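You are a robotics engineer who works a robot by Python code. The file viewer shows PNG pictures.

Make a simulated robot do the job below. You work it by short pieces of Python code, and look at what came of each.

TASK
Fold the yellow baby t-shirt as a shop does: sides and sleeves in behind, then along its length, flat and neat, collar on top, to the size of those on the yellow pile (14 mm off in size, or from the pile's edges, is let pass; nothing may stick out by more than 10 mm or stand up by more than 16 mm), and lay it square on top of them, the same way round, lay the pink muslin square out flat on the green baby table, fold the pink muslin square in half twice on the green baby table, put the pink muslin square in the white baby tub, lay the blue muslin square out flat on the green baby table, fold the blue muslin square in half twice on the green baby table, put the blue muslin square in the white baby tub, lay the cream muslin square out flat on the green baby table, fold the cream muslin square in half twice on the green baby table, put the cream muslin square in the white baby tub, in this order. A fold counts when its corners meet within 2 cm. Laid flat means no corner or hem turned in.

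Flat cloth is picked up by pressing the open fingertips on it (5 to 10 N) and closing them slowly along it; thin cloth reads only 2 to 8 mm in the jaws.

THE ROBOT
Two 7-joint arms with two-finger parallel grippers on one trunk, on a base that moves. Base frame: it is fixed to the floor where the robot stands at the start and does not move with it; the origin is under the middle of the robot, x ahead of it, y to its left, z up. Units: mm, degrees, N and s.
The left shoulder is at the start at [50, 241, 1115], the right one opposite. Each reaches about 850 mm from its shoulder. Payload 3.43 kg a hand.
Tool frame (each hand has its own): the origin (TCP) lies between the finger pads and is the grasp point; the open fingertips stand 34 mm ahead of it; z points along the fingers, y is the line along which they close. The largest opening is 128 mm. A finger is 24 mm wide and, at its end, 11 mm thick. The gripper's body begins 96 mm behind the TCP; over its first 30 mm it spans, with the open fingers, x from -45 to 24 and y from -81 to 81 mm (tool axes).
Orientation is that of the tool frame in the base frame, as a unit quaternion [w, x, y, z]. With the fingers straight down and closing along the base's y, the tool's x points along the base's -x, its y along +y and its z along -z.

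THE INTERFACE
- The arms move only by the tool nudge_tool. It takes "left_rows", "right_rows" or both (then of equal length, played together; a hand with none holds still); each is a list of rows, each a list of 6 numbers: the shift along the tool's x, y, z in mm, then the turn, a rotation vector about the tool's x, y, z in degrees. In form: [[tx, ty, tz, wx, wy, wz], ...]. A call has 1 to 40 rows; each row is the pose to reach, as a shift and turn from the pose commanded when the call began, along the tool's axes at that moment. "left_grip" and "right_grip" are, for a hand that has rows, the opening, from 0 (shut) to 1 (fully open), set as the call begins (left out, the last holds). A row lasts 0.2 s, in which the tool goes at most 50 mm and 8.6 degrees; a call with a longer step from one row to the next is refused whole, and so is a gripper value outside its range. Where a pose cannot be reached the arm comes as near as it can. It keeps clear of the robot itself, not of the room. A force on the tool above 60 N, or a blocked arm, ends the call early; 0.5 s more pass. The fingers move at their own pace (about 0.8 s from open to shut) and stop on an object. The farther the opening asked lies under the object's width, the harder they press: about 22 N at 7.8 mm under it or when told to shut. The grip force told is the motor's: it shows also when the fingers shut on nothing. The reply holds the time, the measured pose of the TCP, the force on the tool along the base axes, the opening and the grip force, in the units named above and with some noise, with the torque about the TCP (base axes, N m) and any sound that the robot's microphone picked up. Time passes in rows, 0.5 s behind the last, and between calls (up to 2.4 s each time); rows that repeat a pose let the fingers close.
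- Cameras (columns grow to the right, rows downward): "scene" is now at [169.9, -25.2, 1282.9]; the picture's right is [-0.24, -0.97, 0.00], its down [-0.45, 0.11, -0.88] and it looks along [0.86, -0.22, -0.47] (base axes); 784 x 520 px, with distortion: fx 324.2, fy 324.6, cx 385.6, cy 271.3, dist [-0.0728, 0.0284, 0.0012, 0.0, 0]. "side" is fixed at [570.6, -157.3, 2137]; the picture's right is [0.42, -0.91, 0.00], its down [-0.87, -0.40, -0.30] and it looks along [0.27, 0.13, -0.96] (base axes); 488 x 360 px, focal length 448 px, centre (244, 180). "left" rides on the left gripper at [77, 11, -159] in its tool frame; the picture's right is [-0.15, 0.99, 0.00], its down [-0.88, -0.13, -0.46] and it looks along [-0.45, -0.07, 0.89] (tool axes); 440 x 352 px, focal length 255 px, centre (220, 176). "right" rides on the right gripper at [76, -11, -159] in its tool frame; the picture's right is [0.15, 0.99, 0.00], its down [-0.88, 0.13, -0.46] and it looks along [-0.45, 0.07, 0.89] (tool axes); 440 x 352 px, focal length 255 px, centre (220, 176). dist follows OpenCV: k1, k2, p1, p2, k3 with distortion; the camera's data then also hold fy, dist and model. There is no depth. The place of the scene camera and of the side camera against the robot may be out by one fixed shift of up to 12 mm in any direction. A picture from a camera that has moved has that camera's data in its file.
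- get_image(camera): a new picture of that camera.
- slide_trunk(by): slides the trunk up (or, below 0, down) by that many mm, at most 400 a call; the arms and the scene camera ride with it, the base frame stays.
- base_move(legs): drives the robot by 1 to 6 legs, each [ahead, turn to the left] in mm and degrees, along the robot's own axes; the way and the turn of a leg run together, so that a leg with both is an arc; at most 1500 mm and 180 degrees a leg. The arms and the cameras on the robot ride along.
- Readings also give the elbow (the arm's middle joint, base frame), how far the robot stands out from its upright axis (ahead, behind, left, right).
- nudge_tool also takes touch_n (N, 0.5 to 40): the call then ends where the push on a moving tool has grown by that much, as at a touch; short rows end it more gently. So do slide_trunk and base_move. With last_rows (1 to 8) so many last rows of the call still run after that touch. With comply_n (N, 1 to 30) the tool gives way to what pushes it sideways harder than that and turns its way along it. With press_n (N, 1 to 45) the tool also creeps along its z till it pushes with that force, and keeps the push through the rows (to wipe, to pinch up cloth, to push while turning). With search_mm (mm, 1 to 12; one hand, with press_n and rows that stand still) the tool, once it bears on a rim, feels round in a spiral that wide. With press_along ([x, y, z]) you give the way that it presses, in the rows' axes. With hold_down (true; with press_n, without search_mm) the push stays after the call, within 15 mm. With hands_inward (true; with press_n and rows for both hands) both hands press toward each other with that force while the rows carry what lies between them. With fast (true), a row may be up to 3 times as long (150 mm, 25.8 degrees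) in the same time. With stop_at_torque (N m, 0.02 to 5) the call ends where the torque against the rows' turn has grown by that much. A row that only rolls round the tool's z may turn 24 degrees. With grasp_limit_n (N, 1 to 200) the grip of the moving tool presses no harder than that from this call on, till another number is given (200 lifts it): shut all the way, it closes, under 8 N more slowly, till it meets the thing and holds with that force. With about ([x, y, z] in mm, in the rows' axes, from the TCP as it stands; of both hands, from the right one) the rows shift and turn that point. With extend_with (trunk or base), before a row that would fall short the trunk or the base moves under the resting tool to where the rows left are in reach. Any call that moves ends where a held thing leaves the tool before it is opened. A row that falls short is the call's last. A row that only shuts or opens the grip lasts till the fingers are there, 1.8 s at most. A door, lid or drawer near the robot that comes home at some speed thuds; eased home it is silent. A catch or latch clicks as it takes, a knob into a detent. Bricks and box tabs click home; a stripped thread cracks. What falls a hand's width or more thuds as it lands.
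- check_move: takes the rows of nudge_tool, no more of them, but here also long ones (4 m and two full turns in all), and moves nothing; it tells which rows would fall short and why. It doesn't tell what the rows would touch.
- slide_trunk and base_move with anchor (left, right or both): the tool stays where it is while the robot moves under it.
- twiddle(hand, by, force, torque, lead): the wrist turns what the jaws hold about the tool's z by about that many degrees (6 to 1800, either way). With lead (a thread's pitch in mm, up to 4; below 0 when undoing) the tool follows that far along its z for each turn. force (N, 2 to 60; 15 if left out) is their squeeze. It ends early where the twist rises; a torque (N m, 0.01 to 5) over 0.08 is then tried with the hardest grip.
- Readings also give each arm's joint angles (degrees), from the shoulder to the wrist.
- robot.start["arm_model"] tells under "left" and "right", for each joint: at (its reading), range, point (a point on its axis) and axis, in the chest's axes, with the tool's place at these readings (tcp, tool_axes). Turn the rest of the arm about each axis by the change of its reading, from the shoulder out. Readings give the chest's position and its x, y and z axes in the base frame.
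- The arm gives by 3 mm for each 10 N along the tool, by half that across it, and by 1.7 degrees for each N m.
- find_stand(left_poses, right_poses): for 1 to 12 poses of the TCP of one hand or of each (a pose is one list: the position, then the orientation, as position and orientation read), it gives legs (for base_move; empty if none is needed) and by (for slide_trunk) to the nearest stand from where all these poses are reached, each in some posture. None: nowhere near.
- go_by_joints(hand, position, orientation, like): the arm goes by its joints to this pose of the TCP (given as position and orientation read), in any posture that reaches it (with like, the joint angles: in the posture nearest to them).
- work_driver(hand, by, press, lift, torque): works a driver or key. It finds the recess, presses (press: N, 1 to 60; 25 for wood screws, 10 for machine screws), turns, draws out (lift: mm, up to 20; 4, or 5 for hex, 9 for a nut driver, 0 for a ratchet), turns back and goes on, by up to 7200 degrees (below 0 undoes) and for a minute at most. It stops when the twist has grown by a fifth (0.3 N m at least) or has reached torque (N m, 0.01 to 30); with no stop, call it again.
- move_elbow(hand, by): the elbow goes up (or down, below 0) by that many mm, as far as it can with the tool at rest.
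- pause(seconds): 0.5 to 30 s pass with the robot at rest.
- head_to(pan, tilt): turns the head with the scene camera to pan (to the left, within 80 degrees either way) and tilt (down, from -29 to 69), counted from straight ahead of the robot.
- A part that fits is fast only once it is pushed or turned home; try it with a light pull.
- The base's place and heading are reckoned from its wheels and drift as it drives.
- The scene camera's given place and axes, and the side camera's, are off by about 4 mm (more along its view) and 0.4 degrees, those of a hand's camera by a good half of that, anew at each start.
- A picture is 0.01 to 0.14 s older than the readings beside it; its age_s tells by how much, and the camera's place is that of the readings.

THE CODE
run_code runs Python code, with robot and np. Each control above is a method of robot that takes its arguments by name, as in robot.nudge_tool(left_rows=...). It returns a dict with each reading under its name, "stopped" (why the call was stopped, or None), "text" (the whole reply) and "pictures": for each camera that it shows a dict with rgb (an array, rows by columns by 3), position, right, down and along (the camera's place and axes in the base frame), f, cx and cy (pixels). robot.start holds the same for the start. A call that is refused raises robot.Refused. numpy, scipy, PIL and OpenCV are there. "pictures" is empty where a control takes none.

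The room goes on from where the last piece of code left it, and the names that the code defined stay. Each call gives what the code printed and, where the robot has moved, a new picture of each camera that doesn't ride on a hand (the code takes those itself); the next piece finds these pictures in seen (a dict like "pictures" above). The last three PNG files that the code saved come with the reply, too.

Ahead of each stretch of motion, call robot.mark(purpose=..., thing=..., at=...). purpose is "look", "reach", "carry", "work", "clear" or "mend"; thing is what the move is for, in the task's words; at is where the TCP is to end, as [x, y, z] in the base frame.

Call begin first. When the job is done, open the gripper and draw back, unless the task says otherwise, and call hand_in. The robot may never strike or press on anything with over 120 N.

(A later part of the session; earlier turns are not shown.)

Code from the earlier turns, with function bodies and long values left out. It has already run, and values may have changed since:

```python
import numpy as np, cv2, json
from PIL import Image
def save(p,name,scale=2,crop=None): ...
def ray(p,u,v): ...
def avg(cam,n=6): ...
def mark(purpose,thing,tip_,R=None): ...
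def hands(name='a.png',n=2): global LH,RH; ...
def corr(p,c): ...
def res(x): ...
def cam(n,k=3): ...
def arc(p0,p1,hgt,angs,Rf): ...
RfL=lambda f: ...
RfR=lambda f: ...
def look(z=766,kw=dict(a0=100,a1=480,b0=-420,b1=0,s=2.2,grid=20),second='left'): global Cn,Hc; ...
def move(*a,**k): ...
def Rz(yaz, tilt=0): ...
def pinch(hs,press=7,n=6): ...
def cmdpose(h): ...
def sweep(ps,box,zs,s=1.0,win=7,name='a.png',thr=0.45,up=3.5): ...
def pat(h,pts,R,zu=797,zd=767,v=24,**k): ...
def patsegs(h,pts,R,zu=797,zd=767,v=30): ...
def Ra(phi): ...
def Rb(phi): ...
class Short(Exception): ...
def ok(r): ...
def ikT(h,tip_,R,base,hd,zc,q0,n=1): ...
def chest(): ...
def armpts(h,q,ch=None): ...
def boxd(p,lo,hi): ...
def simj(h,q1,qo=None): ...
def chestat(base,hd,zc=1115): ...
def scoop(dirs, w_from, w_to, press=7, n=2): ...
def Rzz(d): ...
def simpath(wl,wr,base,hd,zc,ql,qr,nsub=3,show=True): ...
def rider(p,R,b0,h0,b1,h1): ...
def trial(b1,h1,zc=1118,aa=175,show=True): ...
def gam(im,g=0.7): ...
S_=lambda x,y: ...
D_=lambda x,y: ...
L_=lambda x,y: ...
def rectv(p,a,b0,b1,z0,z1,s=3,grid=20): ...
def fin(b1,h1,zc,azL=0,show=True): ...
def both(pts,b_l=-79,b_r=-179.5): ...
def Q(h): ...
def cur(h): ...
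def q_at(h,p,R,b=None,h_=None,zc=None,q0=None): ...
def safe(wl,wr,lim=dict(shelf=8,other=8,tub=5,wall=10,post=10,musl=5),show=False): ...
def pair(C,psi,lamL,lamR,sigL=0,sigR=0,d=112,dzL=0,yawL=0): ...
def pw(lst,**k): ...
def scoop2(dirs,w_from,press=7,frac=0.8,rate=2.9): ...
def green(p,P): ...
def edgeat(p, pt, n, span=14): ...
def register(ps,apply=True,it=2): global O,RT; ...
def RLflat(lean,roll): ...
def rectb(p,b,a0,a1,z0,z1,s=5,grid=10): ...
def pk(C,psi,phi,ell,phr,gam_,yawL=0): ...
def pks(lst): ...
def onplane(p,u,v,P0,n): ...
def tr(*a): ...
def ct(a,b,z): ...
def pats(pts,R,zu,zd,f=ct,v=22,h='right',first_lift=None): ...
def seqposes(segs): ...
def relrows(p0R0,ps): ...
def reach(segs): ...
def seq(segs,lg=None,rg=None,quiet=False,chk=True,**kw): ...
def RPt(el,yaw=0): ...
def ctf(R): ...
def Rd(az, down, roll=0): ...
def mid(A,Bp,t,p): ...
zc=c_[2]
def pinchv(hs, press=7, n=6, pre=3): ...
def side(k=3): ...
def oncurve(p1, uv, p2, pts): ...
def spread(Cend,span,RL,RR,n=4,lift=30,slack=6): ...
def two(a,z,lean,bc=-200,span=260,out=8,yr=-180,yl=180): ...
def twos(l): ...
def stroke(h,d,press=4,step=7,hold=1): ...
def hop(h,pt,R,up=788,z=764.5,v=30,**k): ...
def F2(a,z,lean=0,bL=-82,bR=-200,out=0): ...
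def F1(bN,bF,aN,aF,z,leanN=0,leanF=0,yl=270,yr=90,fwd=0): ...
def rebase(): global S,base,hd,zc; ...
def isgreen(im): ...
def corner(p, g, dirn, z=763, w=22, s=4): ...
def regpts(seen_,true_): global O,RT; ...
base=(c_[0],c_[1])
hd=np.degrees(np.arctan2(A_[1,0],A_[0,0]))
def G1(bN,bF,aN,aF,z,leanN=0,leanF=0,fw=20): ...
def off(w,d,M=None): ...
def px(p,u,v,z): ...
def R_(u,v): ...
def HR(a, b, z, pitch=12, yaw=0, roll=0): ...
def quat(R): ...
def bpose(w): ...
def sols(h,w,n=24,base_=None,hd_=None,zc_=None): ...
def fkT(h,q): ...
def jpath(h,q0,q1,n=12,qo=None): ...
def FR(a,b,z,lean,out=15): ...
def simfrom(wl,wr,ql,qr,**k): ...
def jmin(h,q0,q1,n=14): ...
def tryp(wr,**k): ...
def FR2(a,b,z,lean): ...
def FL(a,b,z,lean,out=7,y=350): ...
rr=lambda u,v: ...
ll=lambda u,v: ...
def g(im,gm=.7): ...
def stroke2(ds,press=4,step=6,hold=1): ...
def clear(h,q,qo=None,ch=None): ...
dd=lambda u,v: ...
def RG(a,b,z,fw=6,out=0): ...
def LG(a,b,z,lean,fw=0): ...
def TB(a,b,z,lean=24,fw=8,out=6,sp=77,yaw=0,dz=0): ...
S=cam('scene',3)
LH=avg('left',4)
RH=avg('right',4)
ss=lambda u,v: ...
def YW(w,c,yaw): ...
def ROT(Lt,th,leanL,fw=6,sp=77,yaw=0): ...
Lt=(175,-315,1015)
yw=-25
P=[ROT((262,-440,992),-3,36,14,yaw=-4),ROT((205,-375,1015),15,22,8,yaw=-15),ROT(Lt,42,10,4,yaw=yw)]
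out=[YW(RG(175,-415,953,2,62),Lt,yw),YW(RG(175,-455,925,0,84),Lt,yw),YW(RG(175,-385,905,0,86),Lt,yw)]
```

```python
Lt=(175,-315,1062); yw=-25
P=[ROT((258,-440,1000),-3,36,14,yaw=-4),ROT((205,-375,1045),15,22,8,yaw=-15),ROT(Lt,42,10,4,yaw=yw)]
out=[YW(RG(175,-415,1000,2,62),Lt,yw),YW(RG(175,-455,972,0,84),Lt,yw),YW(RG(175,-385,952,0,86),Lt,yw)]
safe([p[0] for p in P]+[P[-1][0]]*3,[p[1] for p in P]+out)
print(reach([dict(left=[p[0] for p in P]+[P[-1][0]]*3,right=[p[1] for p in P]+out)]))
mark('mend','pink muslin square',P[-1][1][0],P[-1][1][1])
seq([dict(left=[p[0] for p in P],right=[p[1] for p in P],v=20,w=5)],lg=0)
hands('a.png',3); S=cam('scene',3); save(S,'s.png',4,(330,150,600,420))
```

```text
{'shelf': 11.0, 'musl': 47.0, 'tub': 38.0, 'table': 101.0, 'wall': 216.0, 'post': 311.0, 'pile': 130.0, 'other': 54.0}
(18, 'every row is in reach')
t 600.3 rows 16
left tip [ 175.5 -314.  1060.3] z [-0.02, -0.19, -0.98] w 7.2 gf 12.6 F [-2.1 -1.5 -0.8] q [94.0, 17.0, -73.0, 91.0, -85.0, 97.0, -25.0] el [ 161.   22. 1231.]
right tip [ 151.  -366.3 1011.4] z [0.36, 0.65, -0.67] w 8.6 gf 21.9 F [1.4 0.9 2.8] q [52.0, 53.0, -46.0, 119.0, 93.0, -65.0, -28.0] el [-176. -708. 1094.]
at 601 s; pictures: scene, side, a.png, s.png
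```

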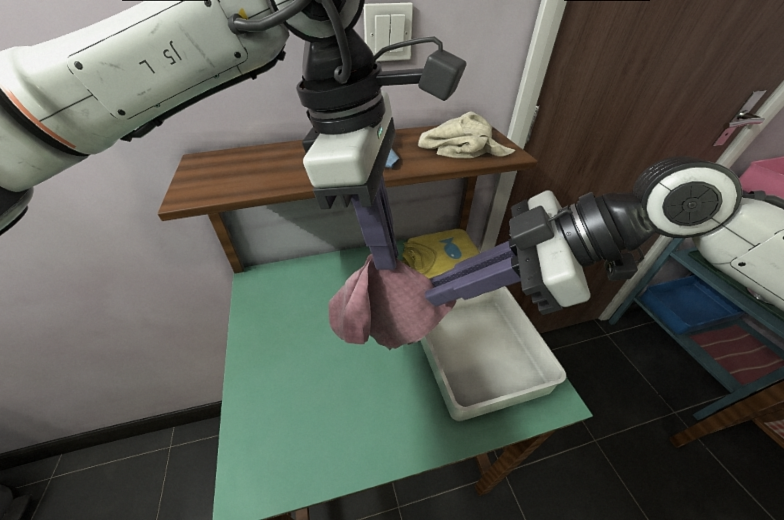

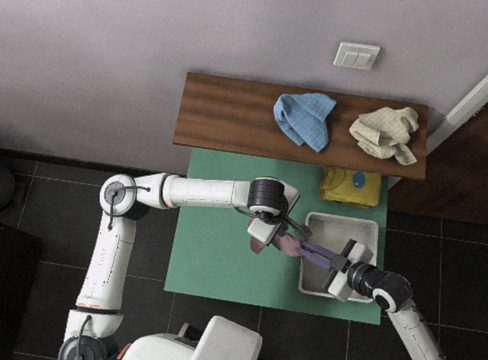

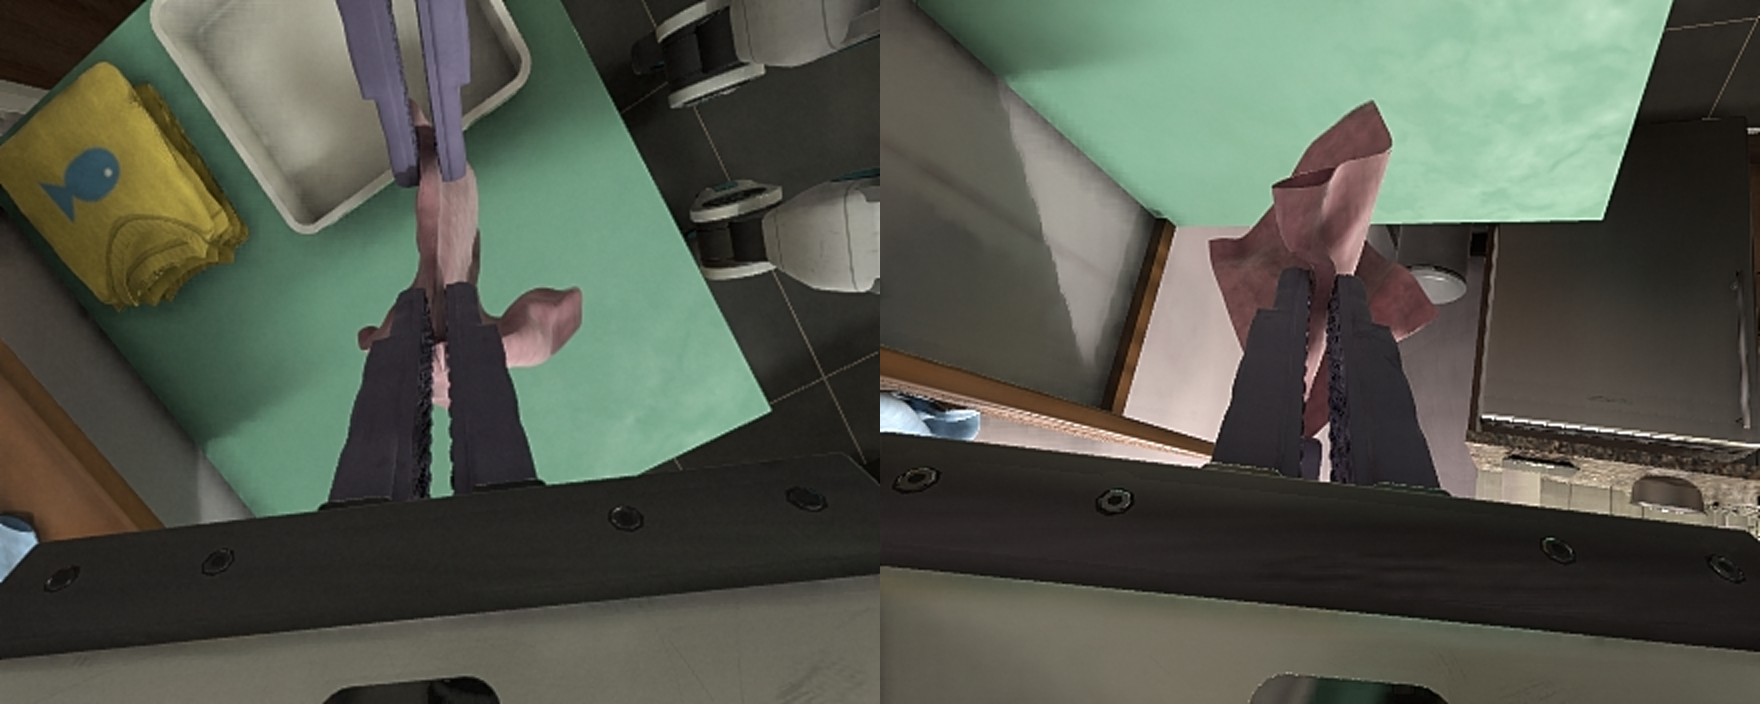

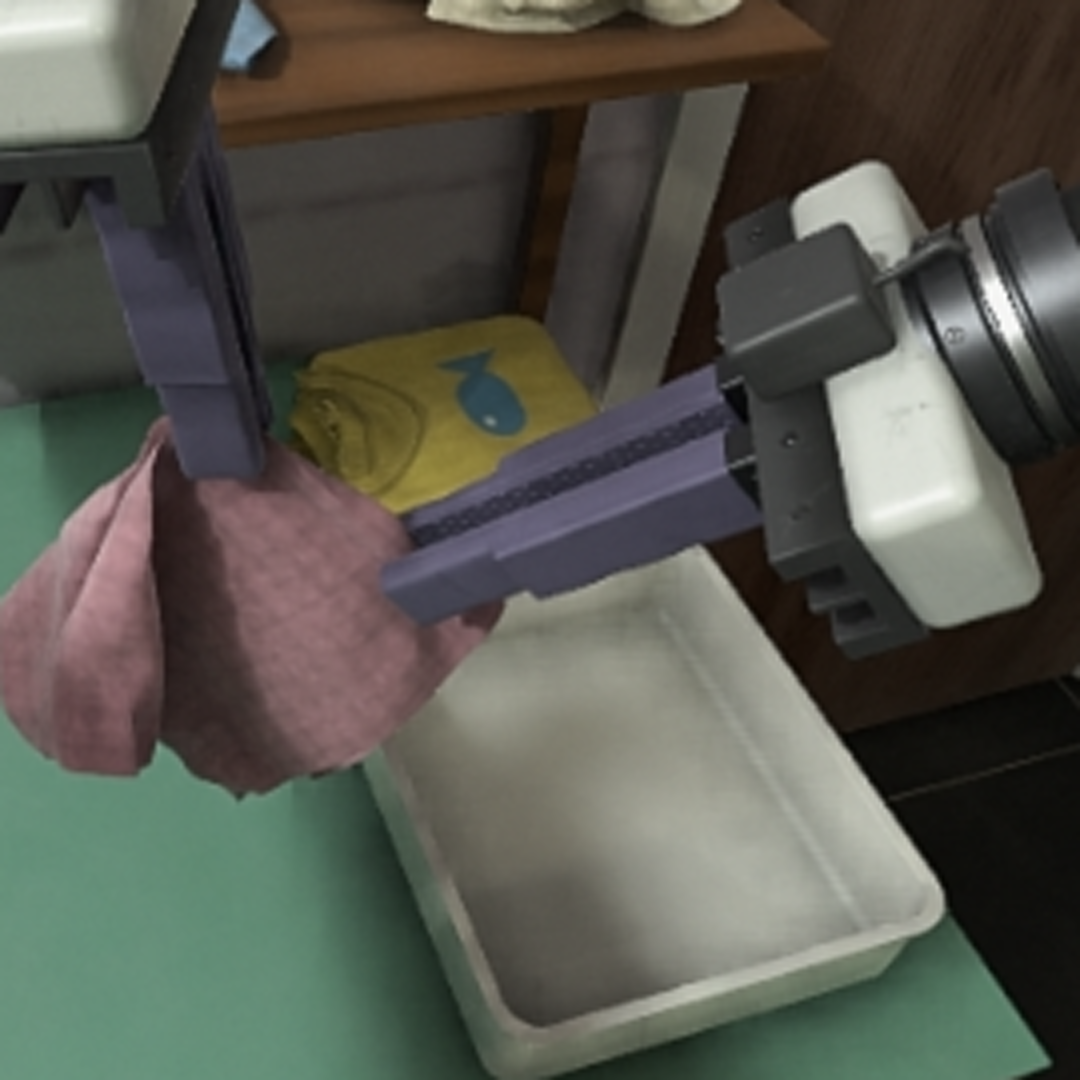

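```python
RH=avg('right',6); S=cam('scene',5)
Image.fromarray(g(cv2.resize(RH['rgb'][35:215,150:295],None,fx=7,fy=7,interpolation=cv2.INTER_CUBIC),.6)).save('a.png')
Image.fromarray(g(cv2.resize(S['rgb'][245:360,320:470],None,fx=8,fy=8,interpolation=cv2.INTER_CUBIC),.7)).save('s.png')
```

```text
at 601 s; pictures: a.png, s.png
```

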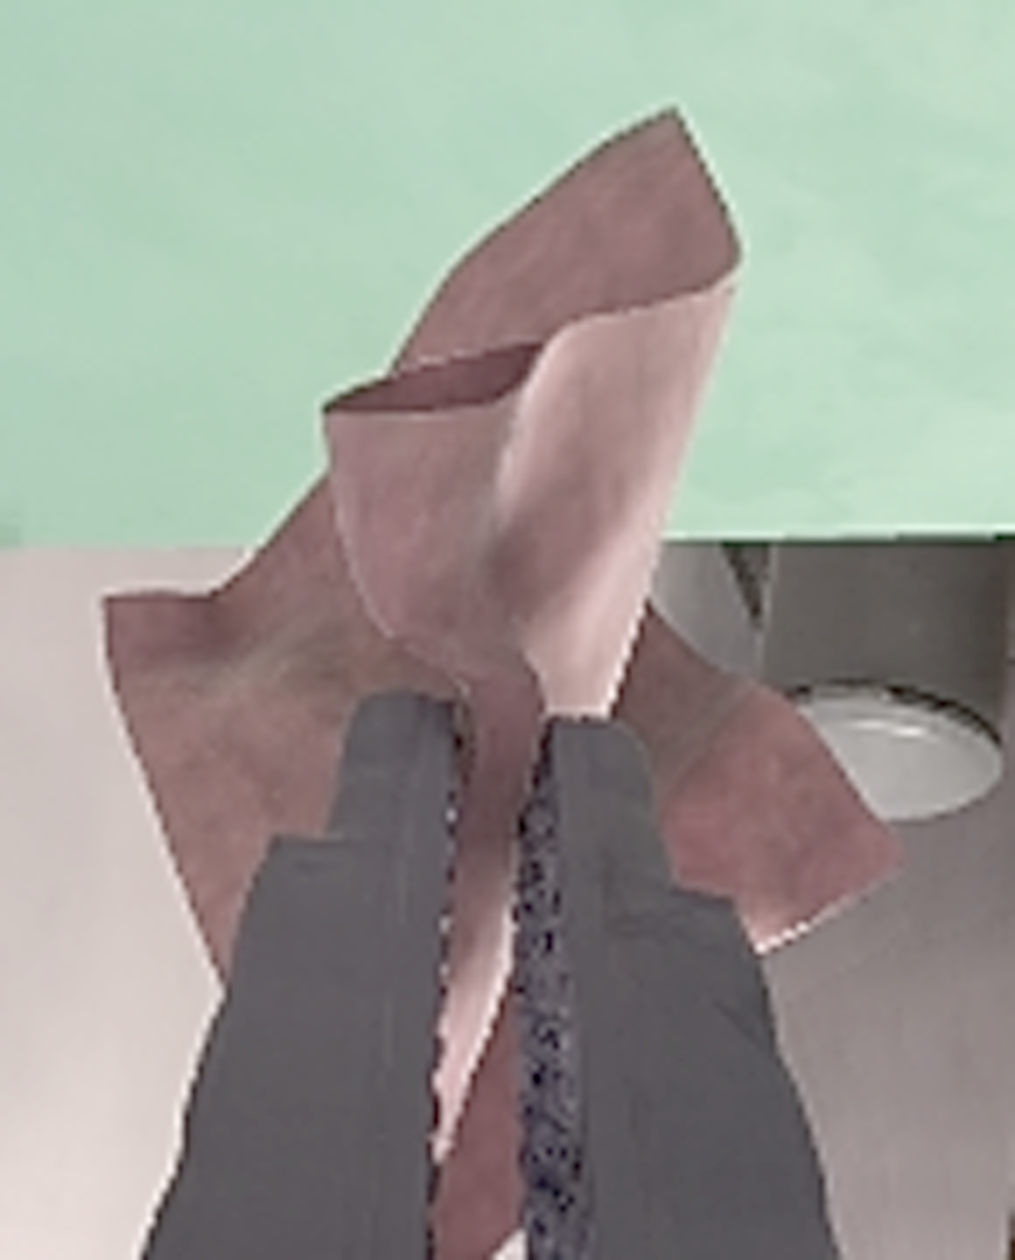

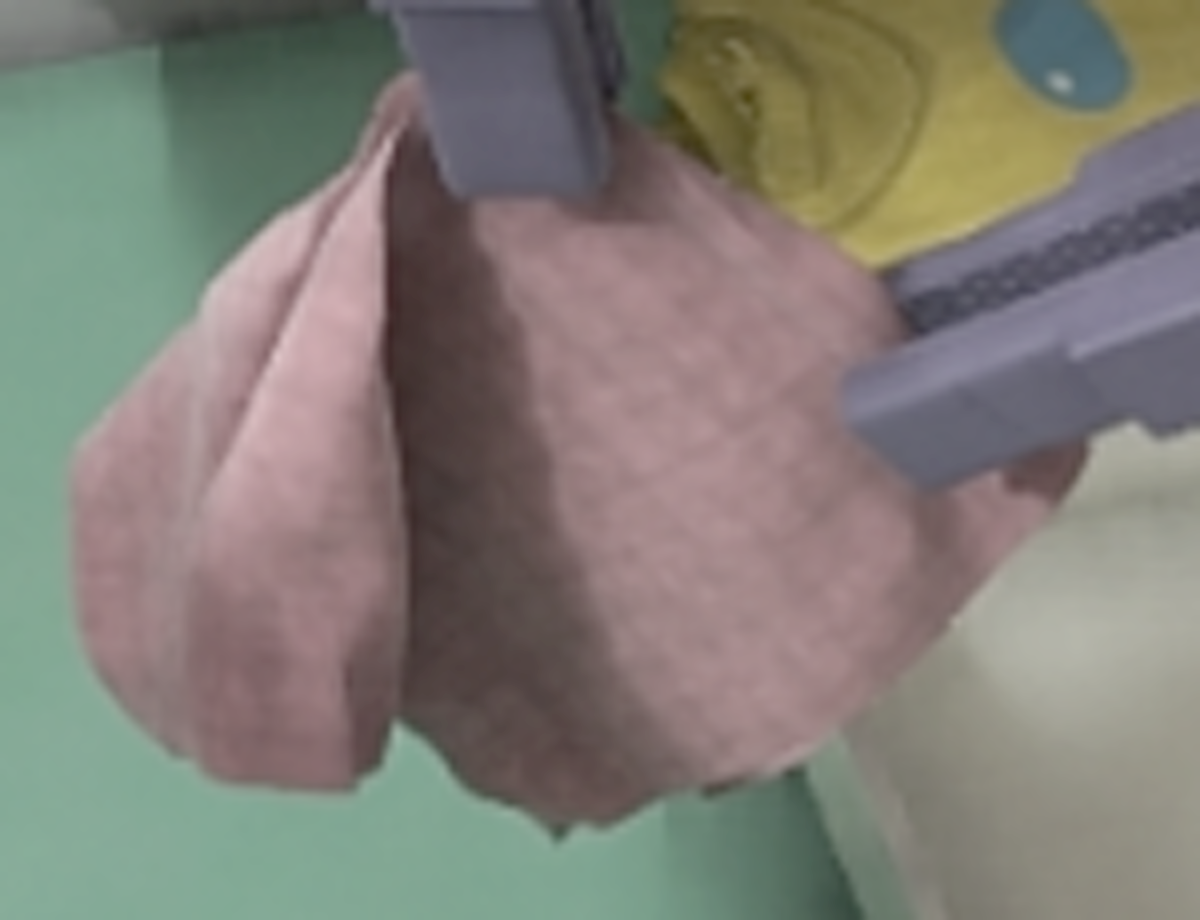

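```python
LH=avg('left',5); SD=side(5)
Image.fromarray(g(cv2.resize(LH['rgb'][30:230,160:310],None,fx=6,fy=6,interpolation=cv2.INTER_CUBIC),.7)).save('a.png')
save(SD,'b.png',12,(240,205,320,275))
rr=lambda u,v:(150+u/7,35+v/7); ss=lambda u,v:(320+u/8,245+v/8)
print('apex',tr(ray(S,*ss(410,75)),ray(LH,220,175)))
print('near wing',tr(ray(RH,*rr(903,858)),ray(LH,290.5,144.5)),tr(ray(RH,*rr(903,858)),ray(S,*ss(355,790))))
print('far wing',tr(ray(RH,*rr(105,598)),ray(LH,181,166)))
print('bottom',tr(ray(RH,*rr(675,108)),ray(S,*ss(560,840))),tr(ray(RH,*rr(675,108)),ray(S,*ss(705,795))))
print('M',tr(ray(RH,*rr(325,408)),ray(S,*ss(1085,445))))
```

```text
apex (array([ 187. , -296.2, 1065.6]), array([3.1, 3.1]))
near wing (array([ 120.8, -268.4,  976.5]), array([0.8, 0.8])) (array([ 120.8, -265.8,  975.9]), array([0.5, 0.5]))
far wing (array([ 251.2, -312.7,  952.3]), array([1.8, 1.8]))
bottom (array([ 166.2, -315.3,  864.6]), array([2.1, 2.1])) (array([ 155.1, -341.6,  889.4]), array([1.1, 1.1]))
M (array([ 156.8, -407.6,  983.2]), array([3.8, 3.8]))
at 601 s; pictures: a.png, b.png
```

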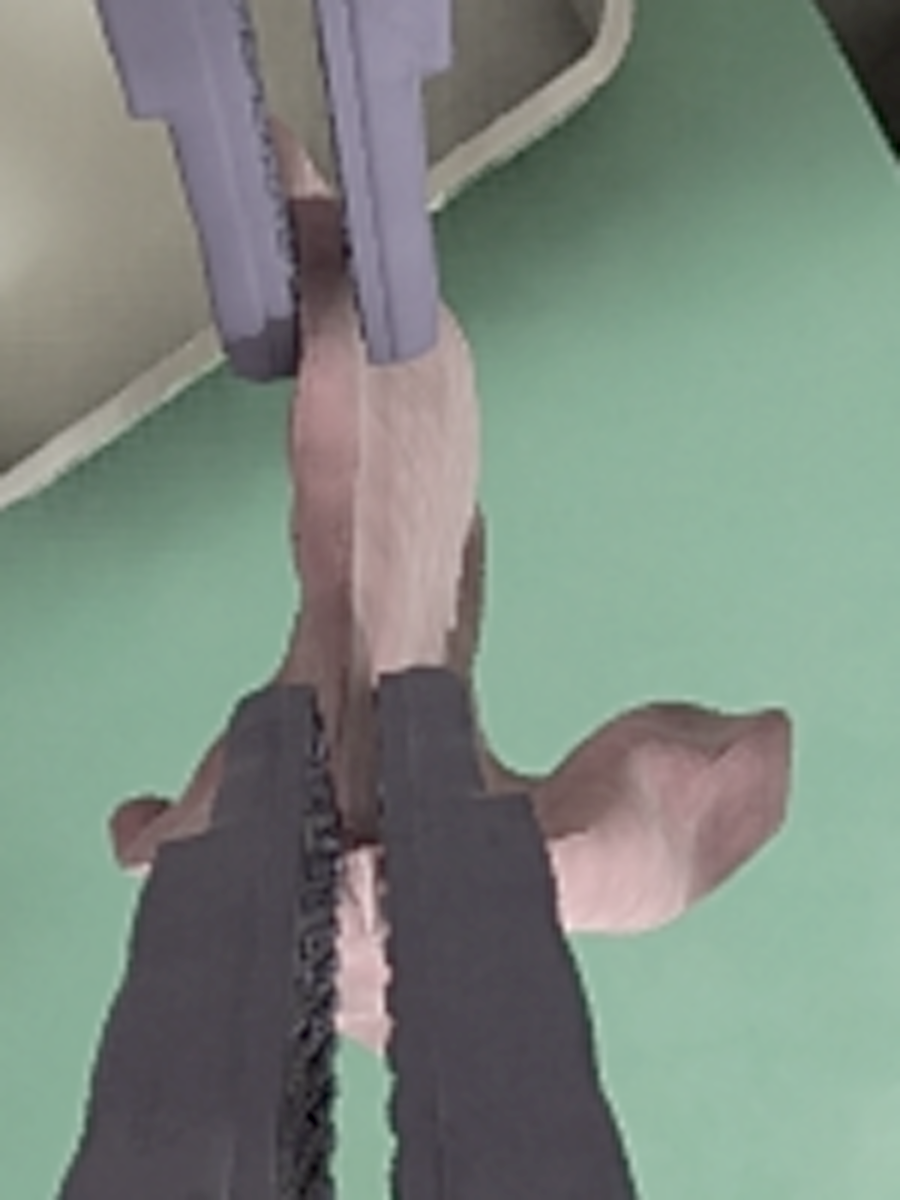

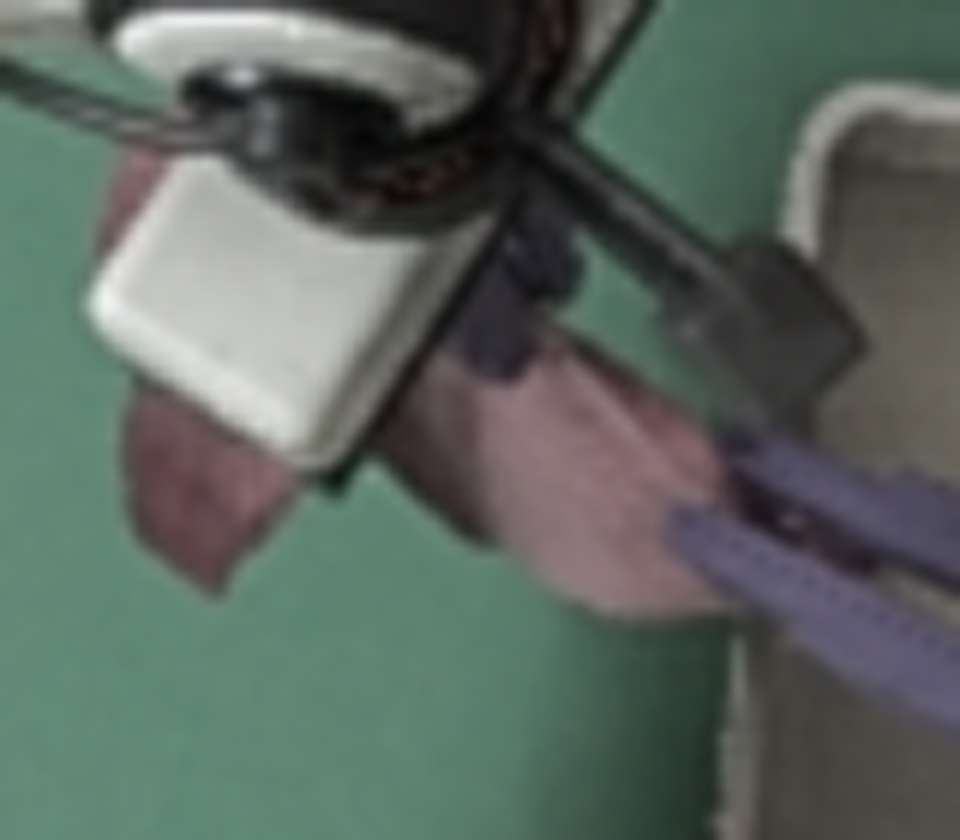

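```python
def V(a,b,z,R): return (np.array([a,b,z],float),R)
def HL(a,b,z,pitch=12,yaw=20): return V(a,b,z,Rzz(yaw)@Ra(-(90-pitch))@Rz(270,0))
def FL2(a,b,z,lean,yaw=20): return V(a,b,z,Ra(78-lean)@HL(0,0,0,12,yaw)[1])
RF=lambda a,b,z,fw=15,ra=0: V(a,b,z,Rb(fw)@Ra(ra)@Rz(-90,0))
wl=[V(175,-85,790,Ra(-8)@Rz(180,0)),V(120,-40,840,Ra(-40)@Rz(225,0)),HL(90,-45,800,12,25),HL(95,-100,797,12,25),HL(55,-102,797,12,20),FL2(55,-118,815,68),FL2(55,-165,838,50),FL2(55,-220,842,33),FL2(55,-285,818,20),FL2(55,-335,776,12)]
wr=[V(175,-355,790,Ra(8)@Rz(-180,0)),V(168,-200,830,Rb(8)@Rz(-130,0)),RF(163,-82,765),RF(150,-95,828),RF(150,-95,828),RF(160,-105,826,12),RF(163,-160,845,8),RF(164,-225,850,4),RF(164,-295,822,0),RF(164,-352,772,0,-8)]
simpath(wl,wr,base,hd,zc,Q('left'),Q('right'),nsub=2)
print(FL2(0,0,0,12)[1].round(2))
```

```text
0 0.0 e 0.0 0.0 [  64   57  -88  114 -109   71  -16] [ 68  23 -86  86  75 -78 -42] [125, 160, 25, 26, 313, 288, 131, 173]
0 1.0 e 0.0 0.0 [ 14  91 -49 123 -67  35 -23] [ 78  -3 -97  84  71 -80 -65] [115, 154, 169, 63, 317, 321, 269, 135]
1 1.0 e 0.0 0.0 [ -6  78 -68 104  41  48 -95] [  58  -23  -93   63   45  -81 -105] [152, 240, 192, 0, 341, 316, 341, 59]
2 1.0 e 0.0 0.0 [ -8  72 -62 108  42  38 -99] [ 72 -19 -96  76  58 -84 -97] [150, 230, 238, 15, 354, 330, 356, 36]
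3 1.0 e 0.0 0.0 [ -8  73 -65 109  37  40 -98] [ 72 -19 -96  76  58 -84 -97] [150, 230, 238, 15, 354, 330, 356, 72]
4 1.0 e 0.0 0.0 [ -11   79  -60  123   56   23 -117] [  73  -19  -95   73   63  -83 -101] [130, 208, 242, 34, 333, 310, 338, 72]
5 1.0 e 24.9 0.0 [  78   68 -147  137  124   33 -172] [  80  -10  -97   80   73  -81 -103] [112, 164, 213, 54, 317, 304, 297, 68]
6 0.5 e 45.9 0.0 [  86   32 -147  144  164   69 -172] [  82   -5  -98   83   77  -80 -106] [105, 146, 155, 58, 309, 308, 270, 62]
6 1.0 e 52.6 0.0 [  88   28 -147  142  164   68 -172] [  83    0  -98   85   80  -80 -109] [97, 135, 138, 58, 302, 316, 245, 71]
7 0.5 e 68.5 0.0 [  88   24 -147  138  164   64 -172] [  82    5  -99   86   81  -79 -113] [92, 127, 112, 44, 295, 329, 219, 77]
7 1.0 e 91.9 0.0 [  89   19 -147  132  164   59 -172] [  80   10  -99   86   81  -79 -117] [84, 121, 77, 30, 289, 344, 198, 83]
8 0.5 e 106.4 0.0 [  87   15 -147  126  164   56 -172] [  78   11 -100   85   77  -80 -118] [86, 126, 49, 7, 289, 341, 183, 74]
8 1.0 e 121.4 0.0 [  86   10 -147  119  164   50 -170] [  76   11 -102   83   73  -81 -119] [95, 137, 20, 0, 289, 341, 163, 55]
{'shelf': 84.0, 'musl': 121.0, 'tub': 20.0, 'table': 0.0, 'wall': 289.0, 'post': 288.0, 'pile': 131.0, 'other': 36.0}
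[[ 0.9  0.1  0.3]
 [ 0.1 -1.  -0.2]
 [ 0.3  0.2 -0.9]]
at 601 s; pictures: none, as the robot has not moved
```

```python
L0=cur('left'); Rn=cur('right'); c=L0[0]
def RH_(p,az,down): # right hand toward azimuth az, pitched down, closing axis level, camera underneath/outside
    return V(*p,Rzz(az-90)@Ra(90-down)@Rz(-180,0))
wr=[off(Rn,-Rn[1][:,2]*35),RH_((112,-425,1030),62,35),RH_((100,-432,1005),62,30)]
wl=[L0,YW(L0,c,35),YW(L0,c,88)]
safe(wl,wr,show=True); mark('mend','pink muslin square',(135,-360,985),wr[-1][1])
seq([dict(left=[L0],right=[Rn],hold=1),dict(left=wl,right=wr,v=18,w=7)],rg=45)
hands('a.png',3); S=cam('scene',3); save(S,'s.png',6,(310,220,490,390))
```

```text
0 0.0 e 0.0 0.0 [112  19 -96  91 -68  80 -29] [ 58  56 -55 119  96 -60 -28] [151, 149, 176, 239, 304, 398, 247, 57]
0 1.0 e 0.0 0.0 [112  19 -96  91 -68  80 -29] [ 59  60 -51 119 101 -63 -30] [151, 149, 198, 263, 304, 398, 269, 67]
1 1.0 e 0.0 0.0 [114  18 -97  96 -73  79  12] [ 30  63 -23 120 107 -65 -39] [153, 168, 194, 258, 322, 395, 283, 103]
2 1.0 e 0.0 0.0 [ 118   10 -101   93  -74   83   67] [ 13  59  -9 120 108 -66 -47] [155, 190, 168, 233, 313, 420, 276, 123]
{'shelf': 151.0, 'musl': 149.0, 'tub': 168.0, 'table': 233.0, 'wall': 304.0, 'post': 392.0, 'pile': 247.0, 'other': 57.0}
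t 605.3 rows 21
left tip [ 175.7 -313.5 1061.3] z [0.19, -0.02, -0.98] w 3.2 gf 3.9 F [0.1 0.2 0.8] q [102.0, 10.0, -82.0, 93.0, -89.0, 100.0, 70.0] el [ 151.  -14. 1274.]
right tip [ 100.  -432.5 1005.3] z [0.41, 0.76, -0.5] w 44.6 gf 0.0 F [-1.5 -0.7  1.4] q [27.0, 74.0, -33.0, 120.0, 121.0, -50.0, -55.0] el [-294. -735. 1130.]
at 606 s; pictures: scene, side, a.png, s.png
```

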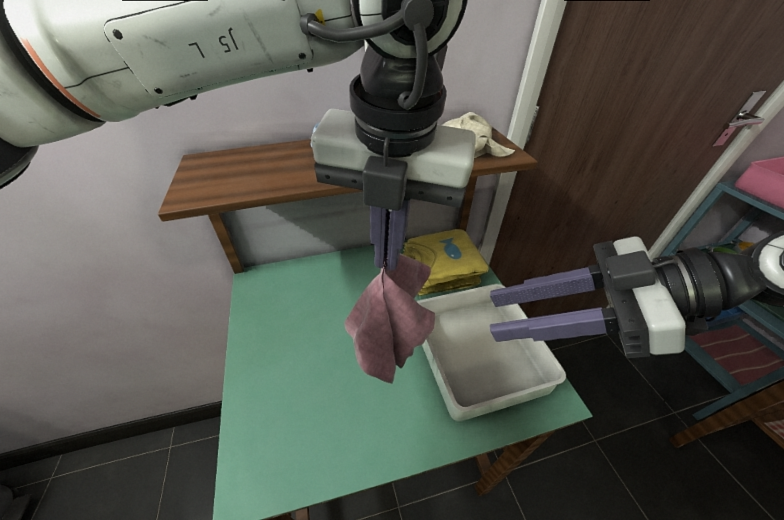

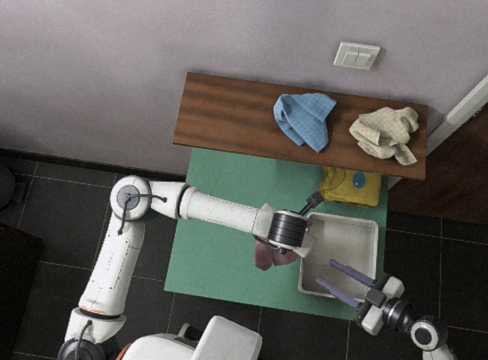

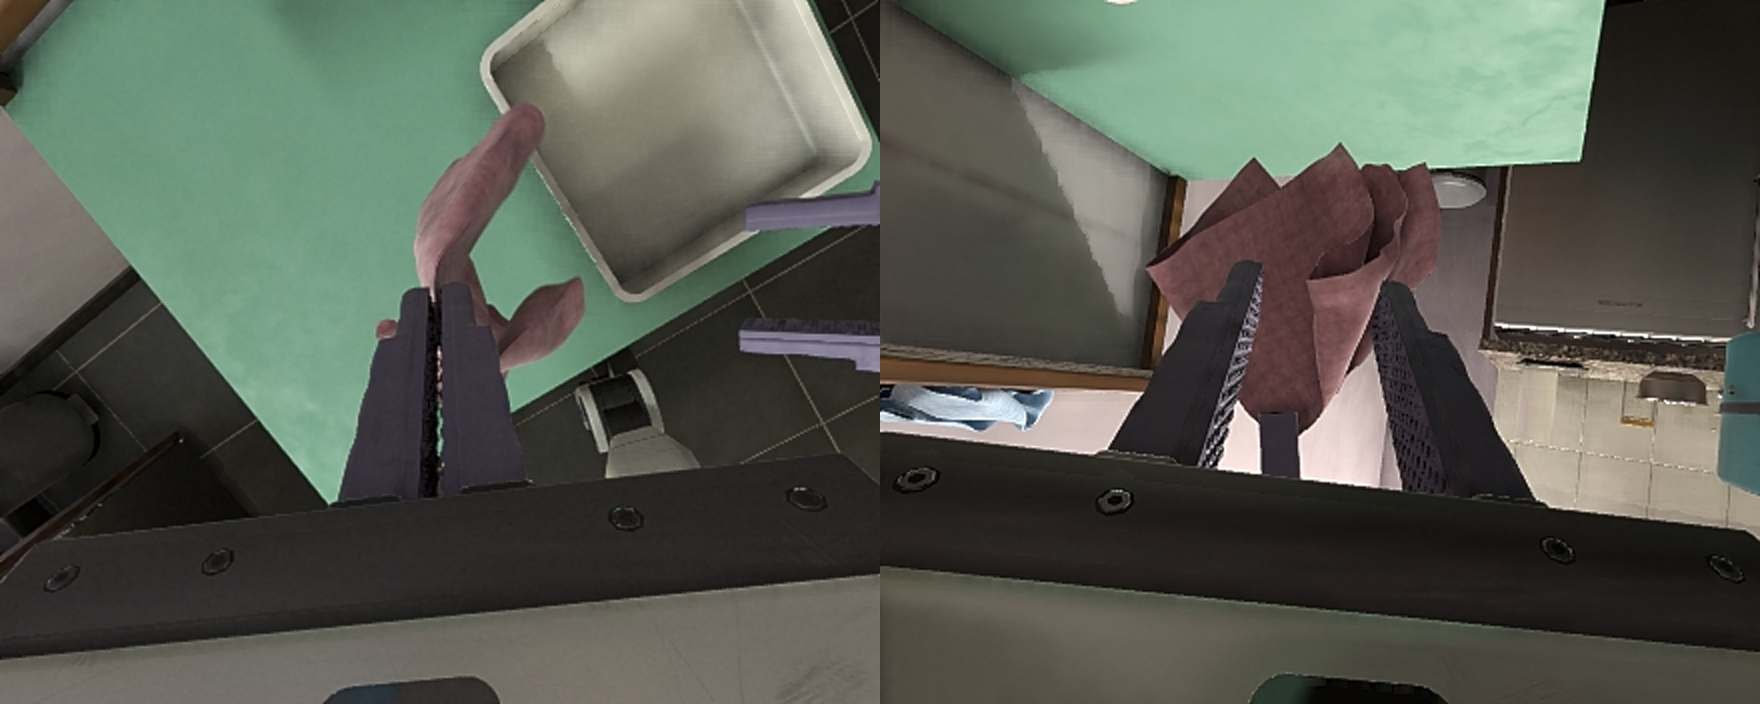

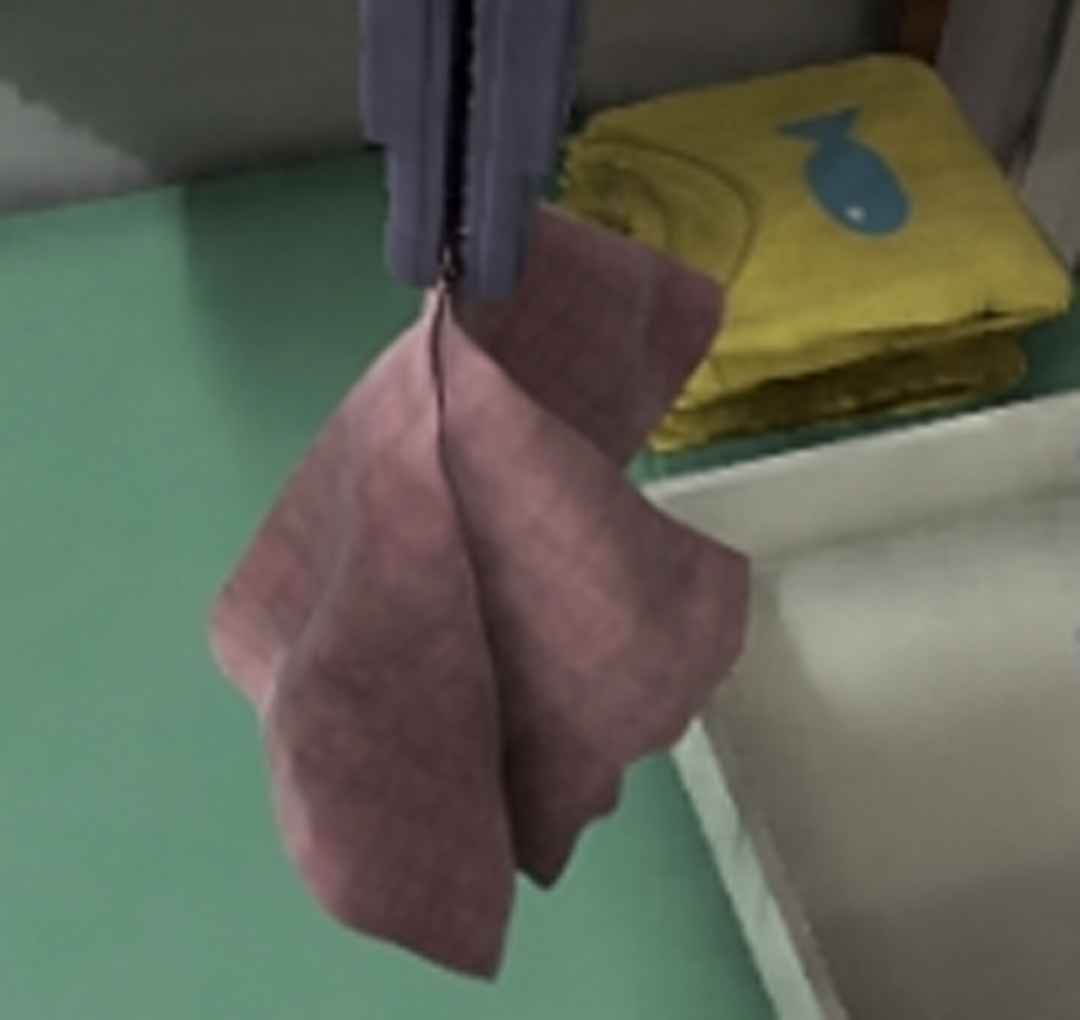

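```python
RH=avg('right',5); LH=avg('left',4); SD=side(4)
Image.fromarray(g(cv2.resize(RH['rgb'][55:230,120:300],None,fx=6,fy=6,interpolation=cv2.INTER_CUBIC),.6)).save('a.png')
rr=lambda u,v:((u-880)/2,v/2); ss=lambda u,v:(310+u/6,220+v/6)
apx=np.array([166,-309,1070.])
for nm,a_,b_ in [('N',(1308,280),(750,560)),('M',(1147,266),(722,290)),('near tip',(1425,163),(495,980)),('tip2',(1380,165),(548,888)),('tip3',(1340,143),(548,888)),('tip3b',(1340,143),(615,810))]:
    X,e=tr(ray(RH,*rr(*a_)),ray(S,*ss(*b_))); print(nm,X,e,np.linalg.norm(X-apx).round())
print(tr(ray(LH,291.5,139),ray(S,*ss(750,560))),tr(ray(LH,192,164),ray(S,*ss(210,630))))
save(SD,'b.png',12,(240,215,320,285))
```

```text
N [ 139.1 -369.7  983.3] [0.1 0.1] 109.0
M [ 227.  -396.9  983. ] [2.4 2.4] 138.0
near tip [ 100.4 -299.5  887.4] [0.2 0.2] 194.0
tip2 [ 121.1 -318.7  894.4] [3.3 3.3] 182.0
tip3 [ 139.8 -324.5  877.2] [12.3 12.3] 195.0
tip3b [ 139.8 -343.1  890.4] [3.2 3.2] 185.0
(array([ 136.8, -368.6,  986.7]), array([0.2, 0.2])) (array([ 172.9, -249.9,  953.1]), array([2.4, 2.4]))
at 606 s; pictures: a.png, b.png
```

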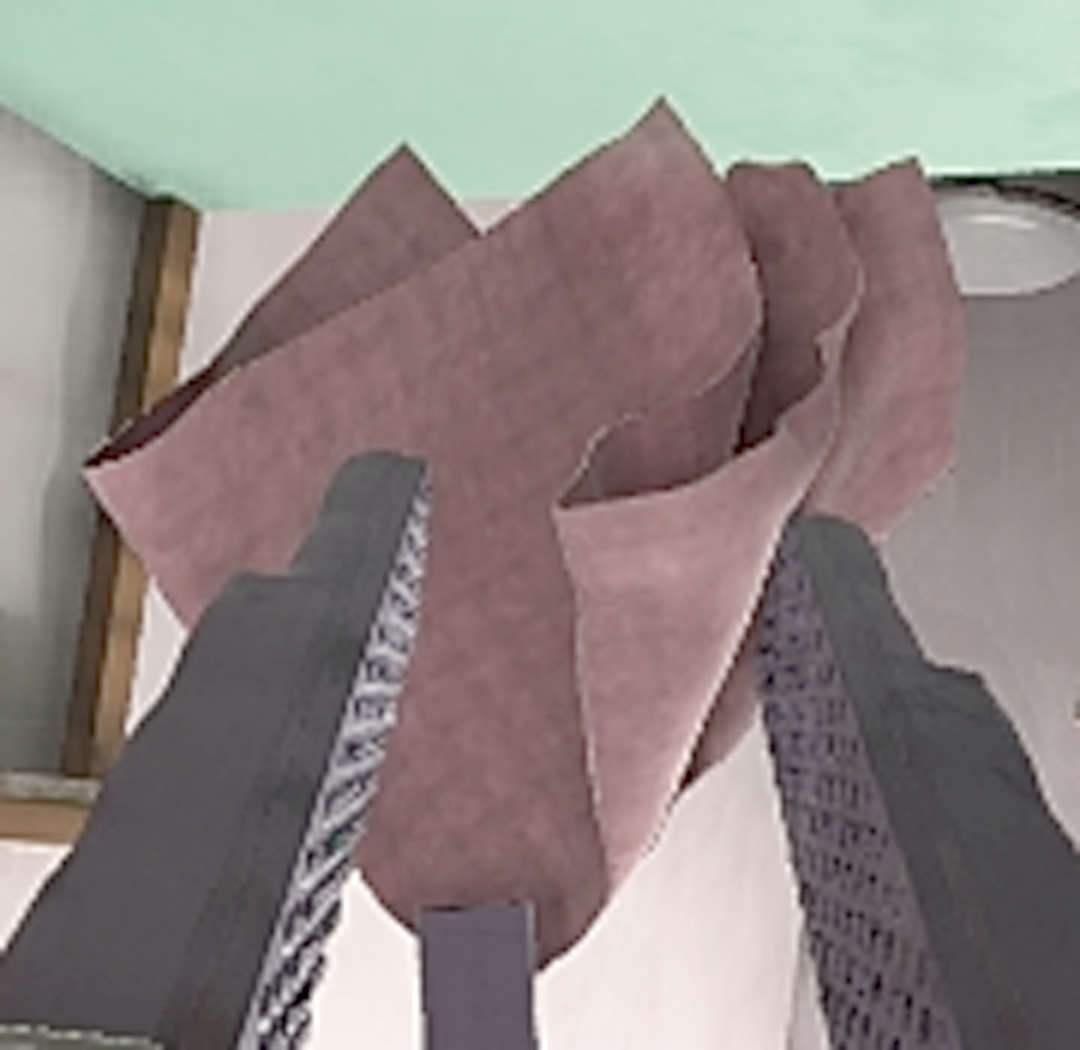

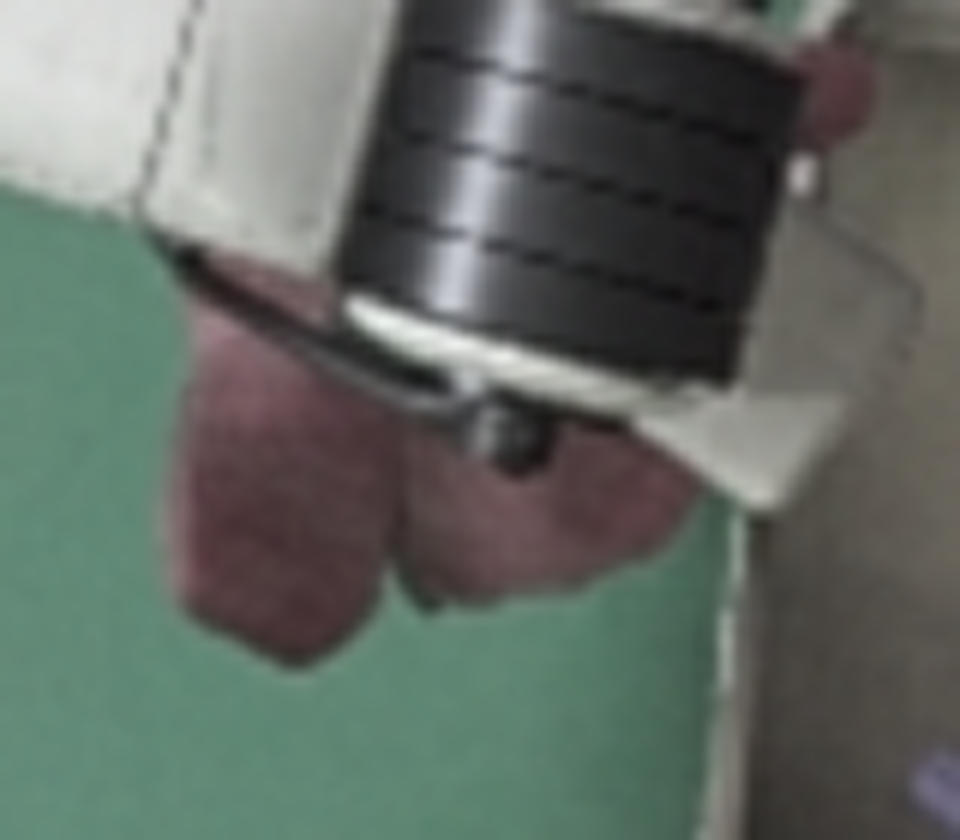

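```python
r6=lambda u,v:(120+u/6,55+v/6)
Image.fromarray(g(cv2.resize(S['rgb'][315:390,345:430],None,fx=12,fy=12,interpolation=cv2.INTER_CUBIC),.7)).save('s.png')
eF=[ss(*x) for x in [(495,980),(400,948),(340,920),(295,860),(270,780),(268,710)]]
eM=[ss(*x) for x in [(495,980),(505,925),(515,870),(505,780),(490,660)]]
print('C3',tr(ray(RH,*r6(915,158)),ray(S,*ss(495,980))))
for uv in [(940,230),(962,310),(952,400),(950,470)]: print('F side',oncurve(RH,r6(*uv),S,eF),oncurve(RH,r6(*uv),S,eM))
for uv in [(875,175),(835,185)]: print('M side',oncurve(RH,r6(*uv),S,eF),oncurve(RH,r6(*uv),S,eM))
dd=lambda u,v:(240+u/12,215+v/12)
print(tr(ray(SD,*dd(298,668)),ray(S,*ss(495,980))),tr(ray(SD,*dd(430,612)),ray(S,*ss(548,888))),tr(ray(SD,*dd(180,605)),ray(S,*ss(330,915))))
```

```text
C3 (array([ 100.5, -299.5,  887.2]), array([0.3, 0.3]))
F side (array([  93.6, -297.1,  902.6]), array([0.1, 0.1])) (array([  93.6, -297.1,  902.6]), array([0.1, 0.1]))
F side (array([  87.6, -292.7,  918.9]), array([0.1, 0.1])) (array([  87.1, -295.1,  919.9]), array([0.1, 0.1]))
F side (array([  91.6, -275. ,  933.7]), array([0., 0.])) (array([  86.9, -296.5,  940.2]), array([0.1, 0.1]))
F side (array([  92.7, -264.5,  947.3]), array([0., 0.])) (array([  85.5, -296.9,  955.7]), array([0.1, 0.1]))
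M side (array([ 113.1, -284.9,  883.6]), array([0.1, 0.1])) (array([ 107.6, -303.1,  892. ]), array([0.1, 0.1]))
M side (array([ 126.9, -271.1,  879.2]), array([0., 0.])) (array([ 115.1, -307. ,  895.6]), array([0.1, 0.1]))
(array([  89.8, -293.8,  912.5]), array([2., 2.])) (array([ 108. , -317.2,  911.3]), array([2.7, 2.7])) (array([  96.8, -261.7,  947.2]), array([1.9, 1.9]))
at 606 s; pictures: s.png
```

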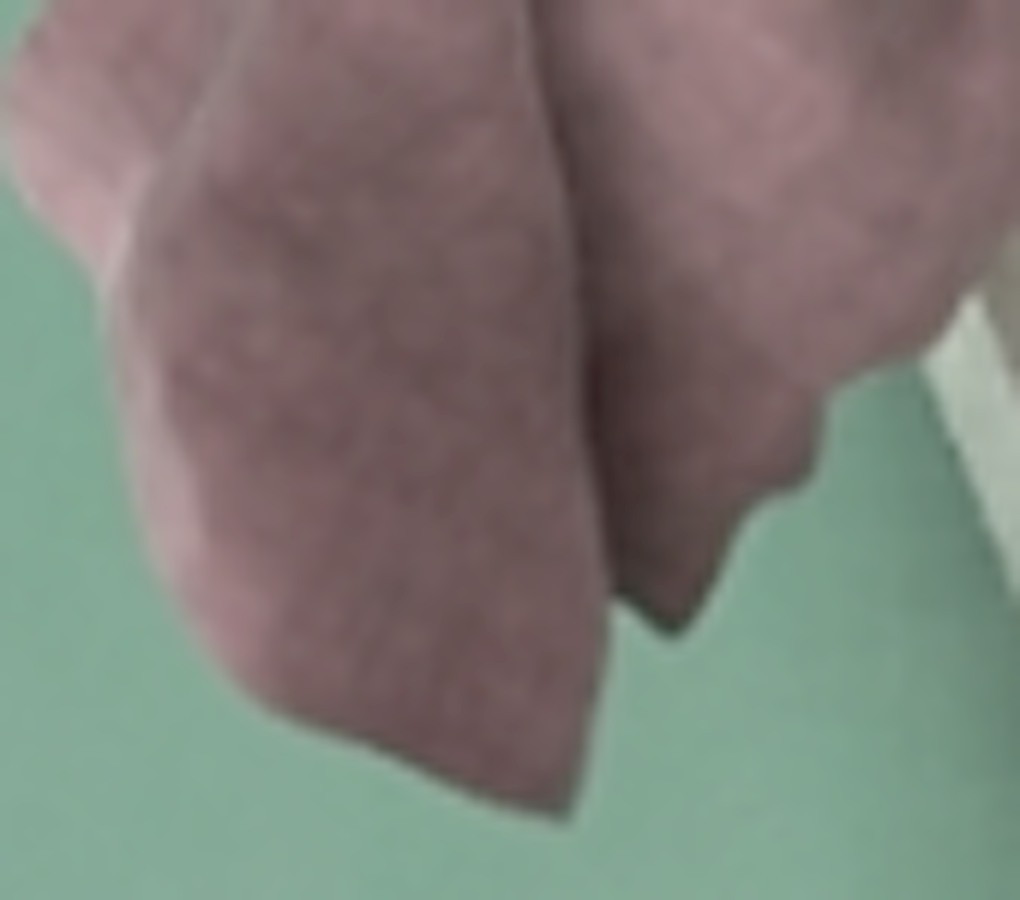

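```python
L0=cur('left'); Rn=cur('right'); c=L0[0]
L1=off(YW(L0,c,72),(5,12,68)); C3=L1[0]+Rzz(72)@(np.array([100.5,-299.5,887.2])-c); print(C3)
dr=np.array([np.cos(np.radians(46)),np.sin(np.radians(46)),0])
Gp=RH_(C3+dr*12+[0,0,16],46,8)
wl=[mid(L0,L1,.5,(L0[0]+L1[0])/2),L1]; wr=[RH_((98,-425,990),55,18),RH_(Gp[0]-dr*55+[0,0,6],46,8)]
safe(wl+[L1],wr+[Gp],show=True); print(reach([dict(left=wl+[L1],right=wr+[Gp])]))
mark('mend','pink muslin square',Gp[0],Gp[1])
seq([dict(left=wl,right=wr,v=18,w=6)],rg=26)
hands('a.png',3); S=cam('scene',3); save(S,'s.png',6,(320,190,500,360))
```

```text
[ 144.2 -368.7  955.2]
0 0.0 e 0.0 0.0 [ 118   10 -101   93  -74   84   67] [ 19  69 -22 120 116 -55 -52] [155, 190, 168, 233, 314, 421, 276, 124]
0 1.0 e 0.0 0.0 [ 124    4 -104   82  -65   90   96] [ -7  43   6 122 103 -63 -55] [159, 192, 132, 188, 304, 422, 269, 148]
1 1.0 e 0.0 0.0 [ 128   -1 -109   69  -55   97  123] [-15  29   5 124  97 -54 -61] [158, 182, 92, 140, 297, 427, 250, 172]
2 1.0 e 0.0 0.0 [ 128   -1 -109   69  -55   97  123] [ -6  32 -10 122  91 -43 -56] [158, 182, 71, 134, 297, 427, 221, 152]
{'shelf': 155.0, 'musl': 182.0, 'tub': 71.0, 'table': 134.0, 'wall': 296.0, 'post': 421.0, 'pile': 221.0, 'other': 124.0}
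(14, 'every row is in reach')
t 609.3 rows 14
left tip [ 180.3 -301.5 1130.2] z [0.08, 0.18, -0.98] w 3.2 gf 2.7 F [-0.2 -1.2  1.1] q [122.0, 0.0, -99.0, 69.0, -64.0, 103.0, 126.0] el [ 104.  -57. 1366.]
right tip [ 114.  -400.3  977. ] z [0.69, 0.71, -0.14] w 25.6 gf 0.0 F [-0.8 -2.5  0.7] q [-9.0, 64.0, -20.0, 124.0, 138.0, -21.0, -88.0] el [-349. -700. 1062.]
at 610 s; pictures: scene, side, a.png, s.png
```

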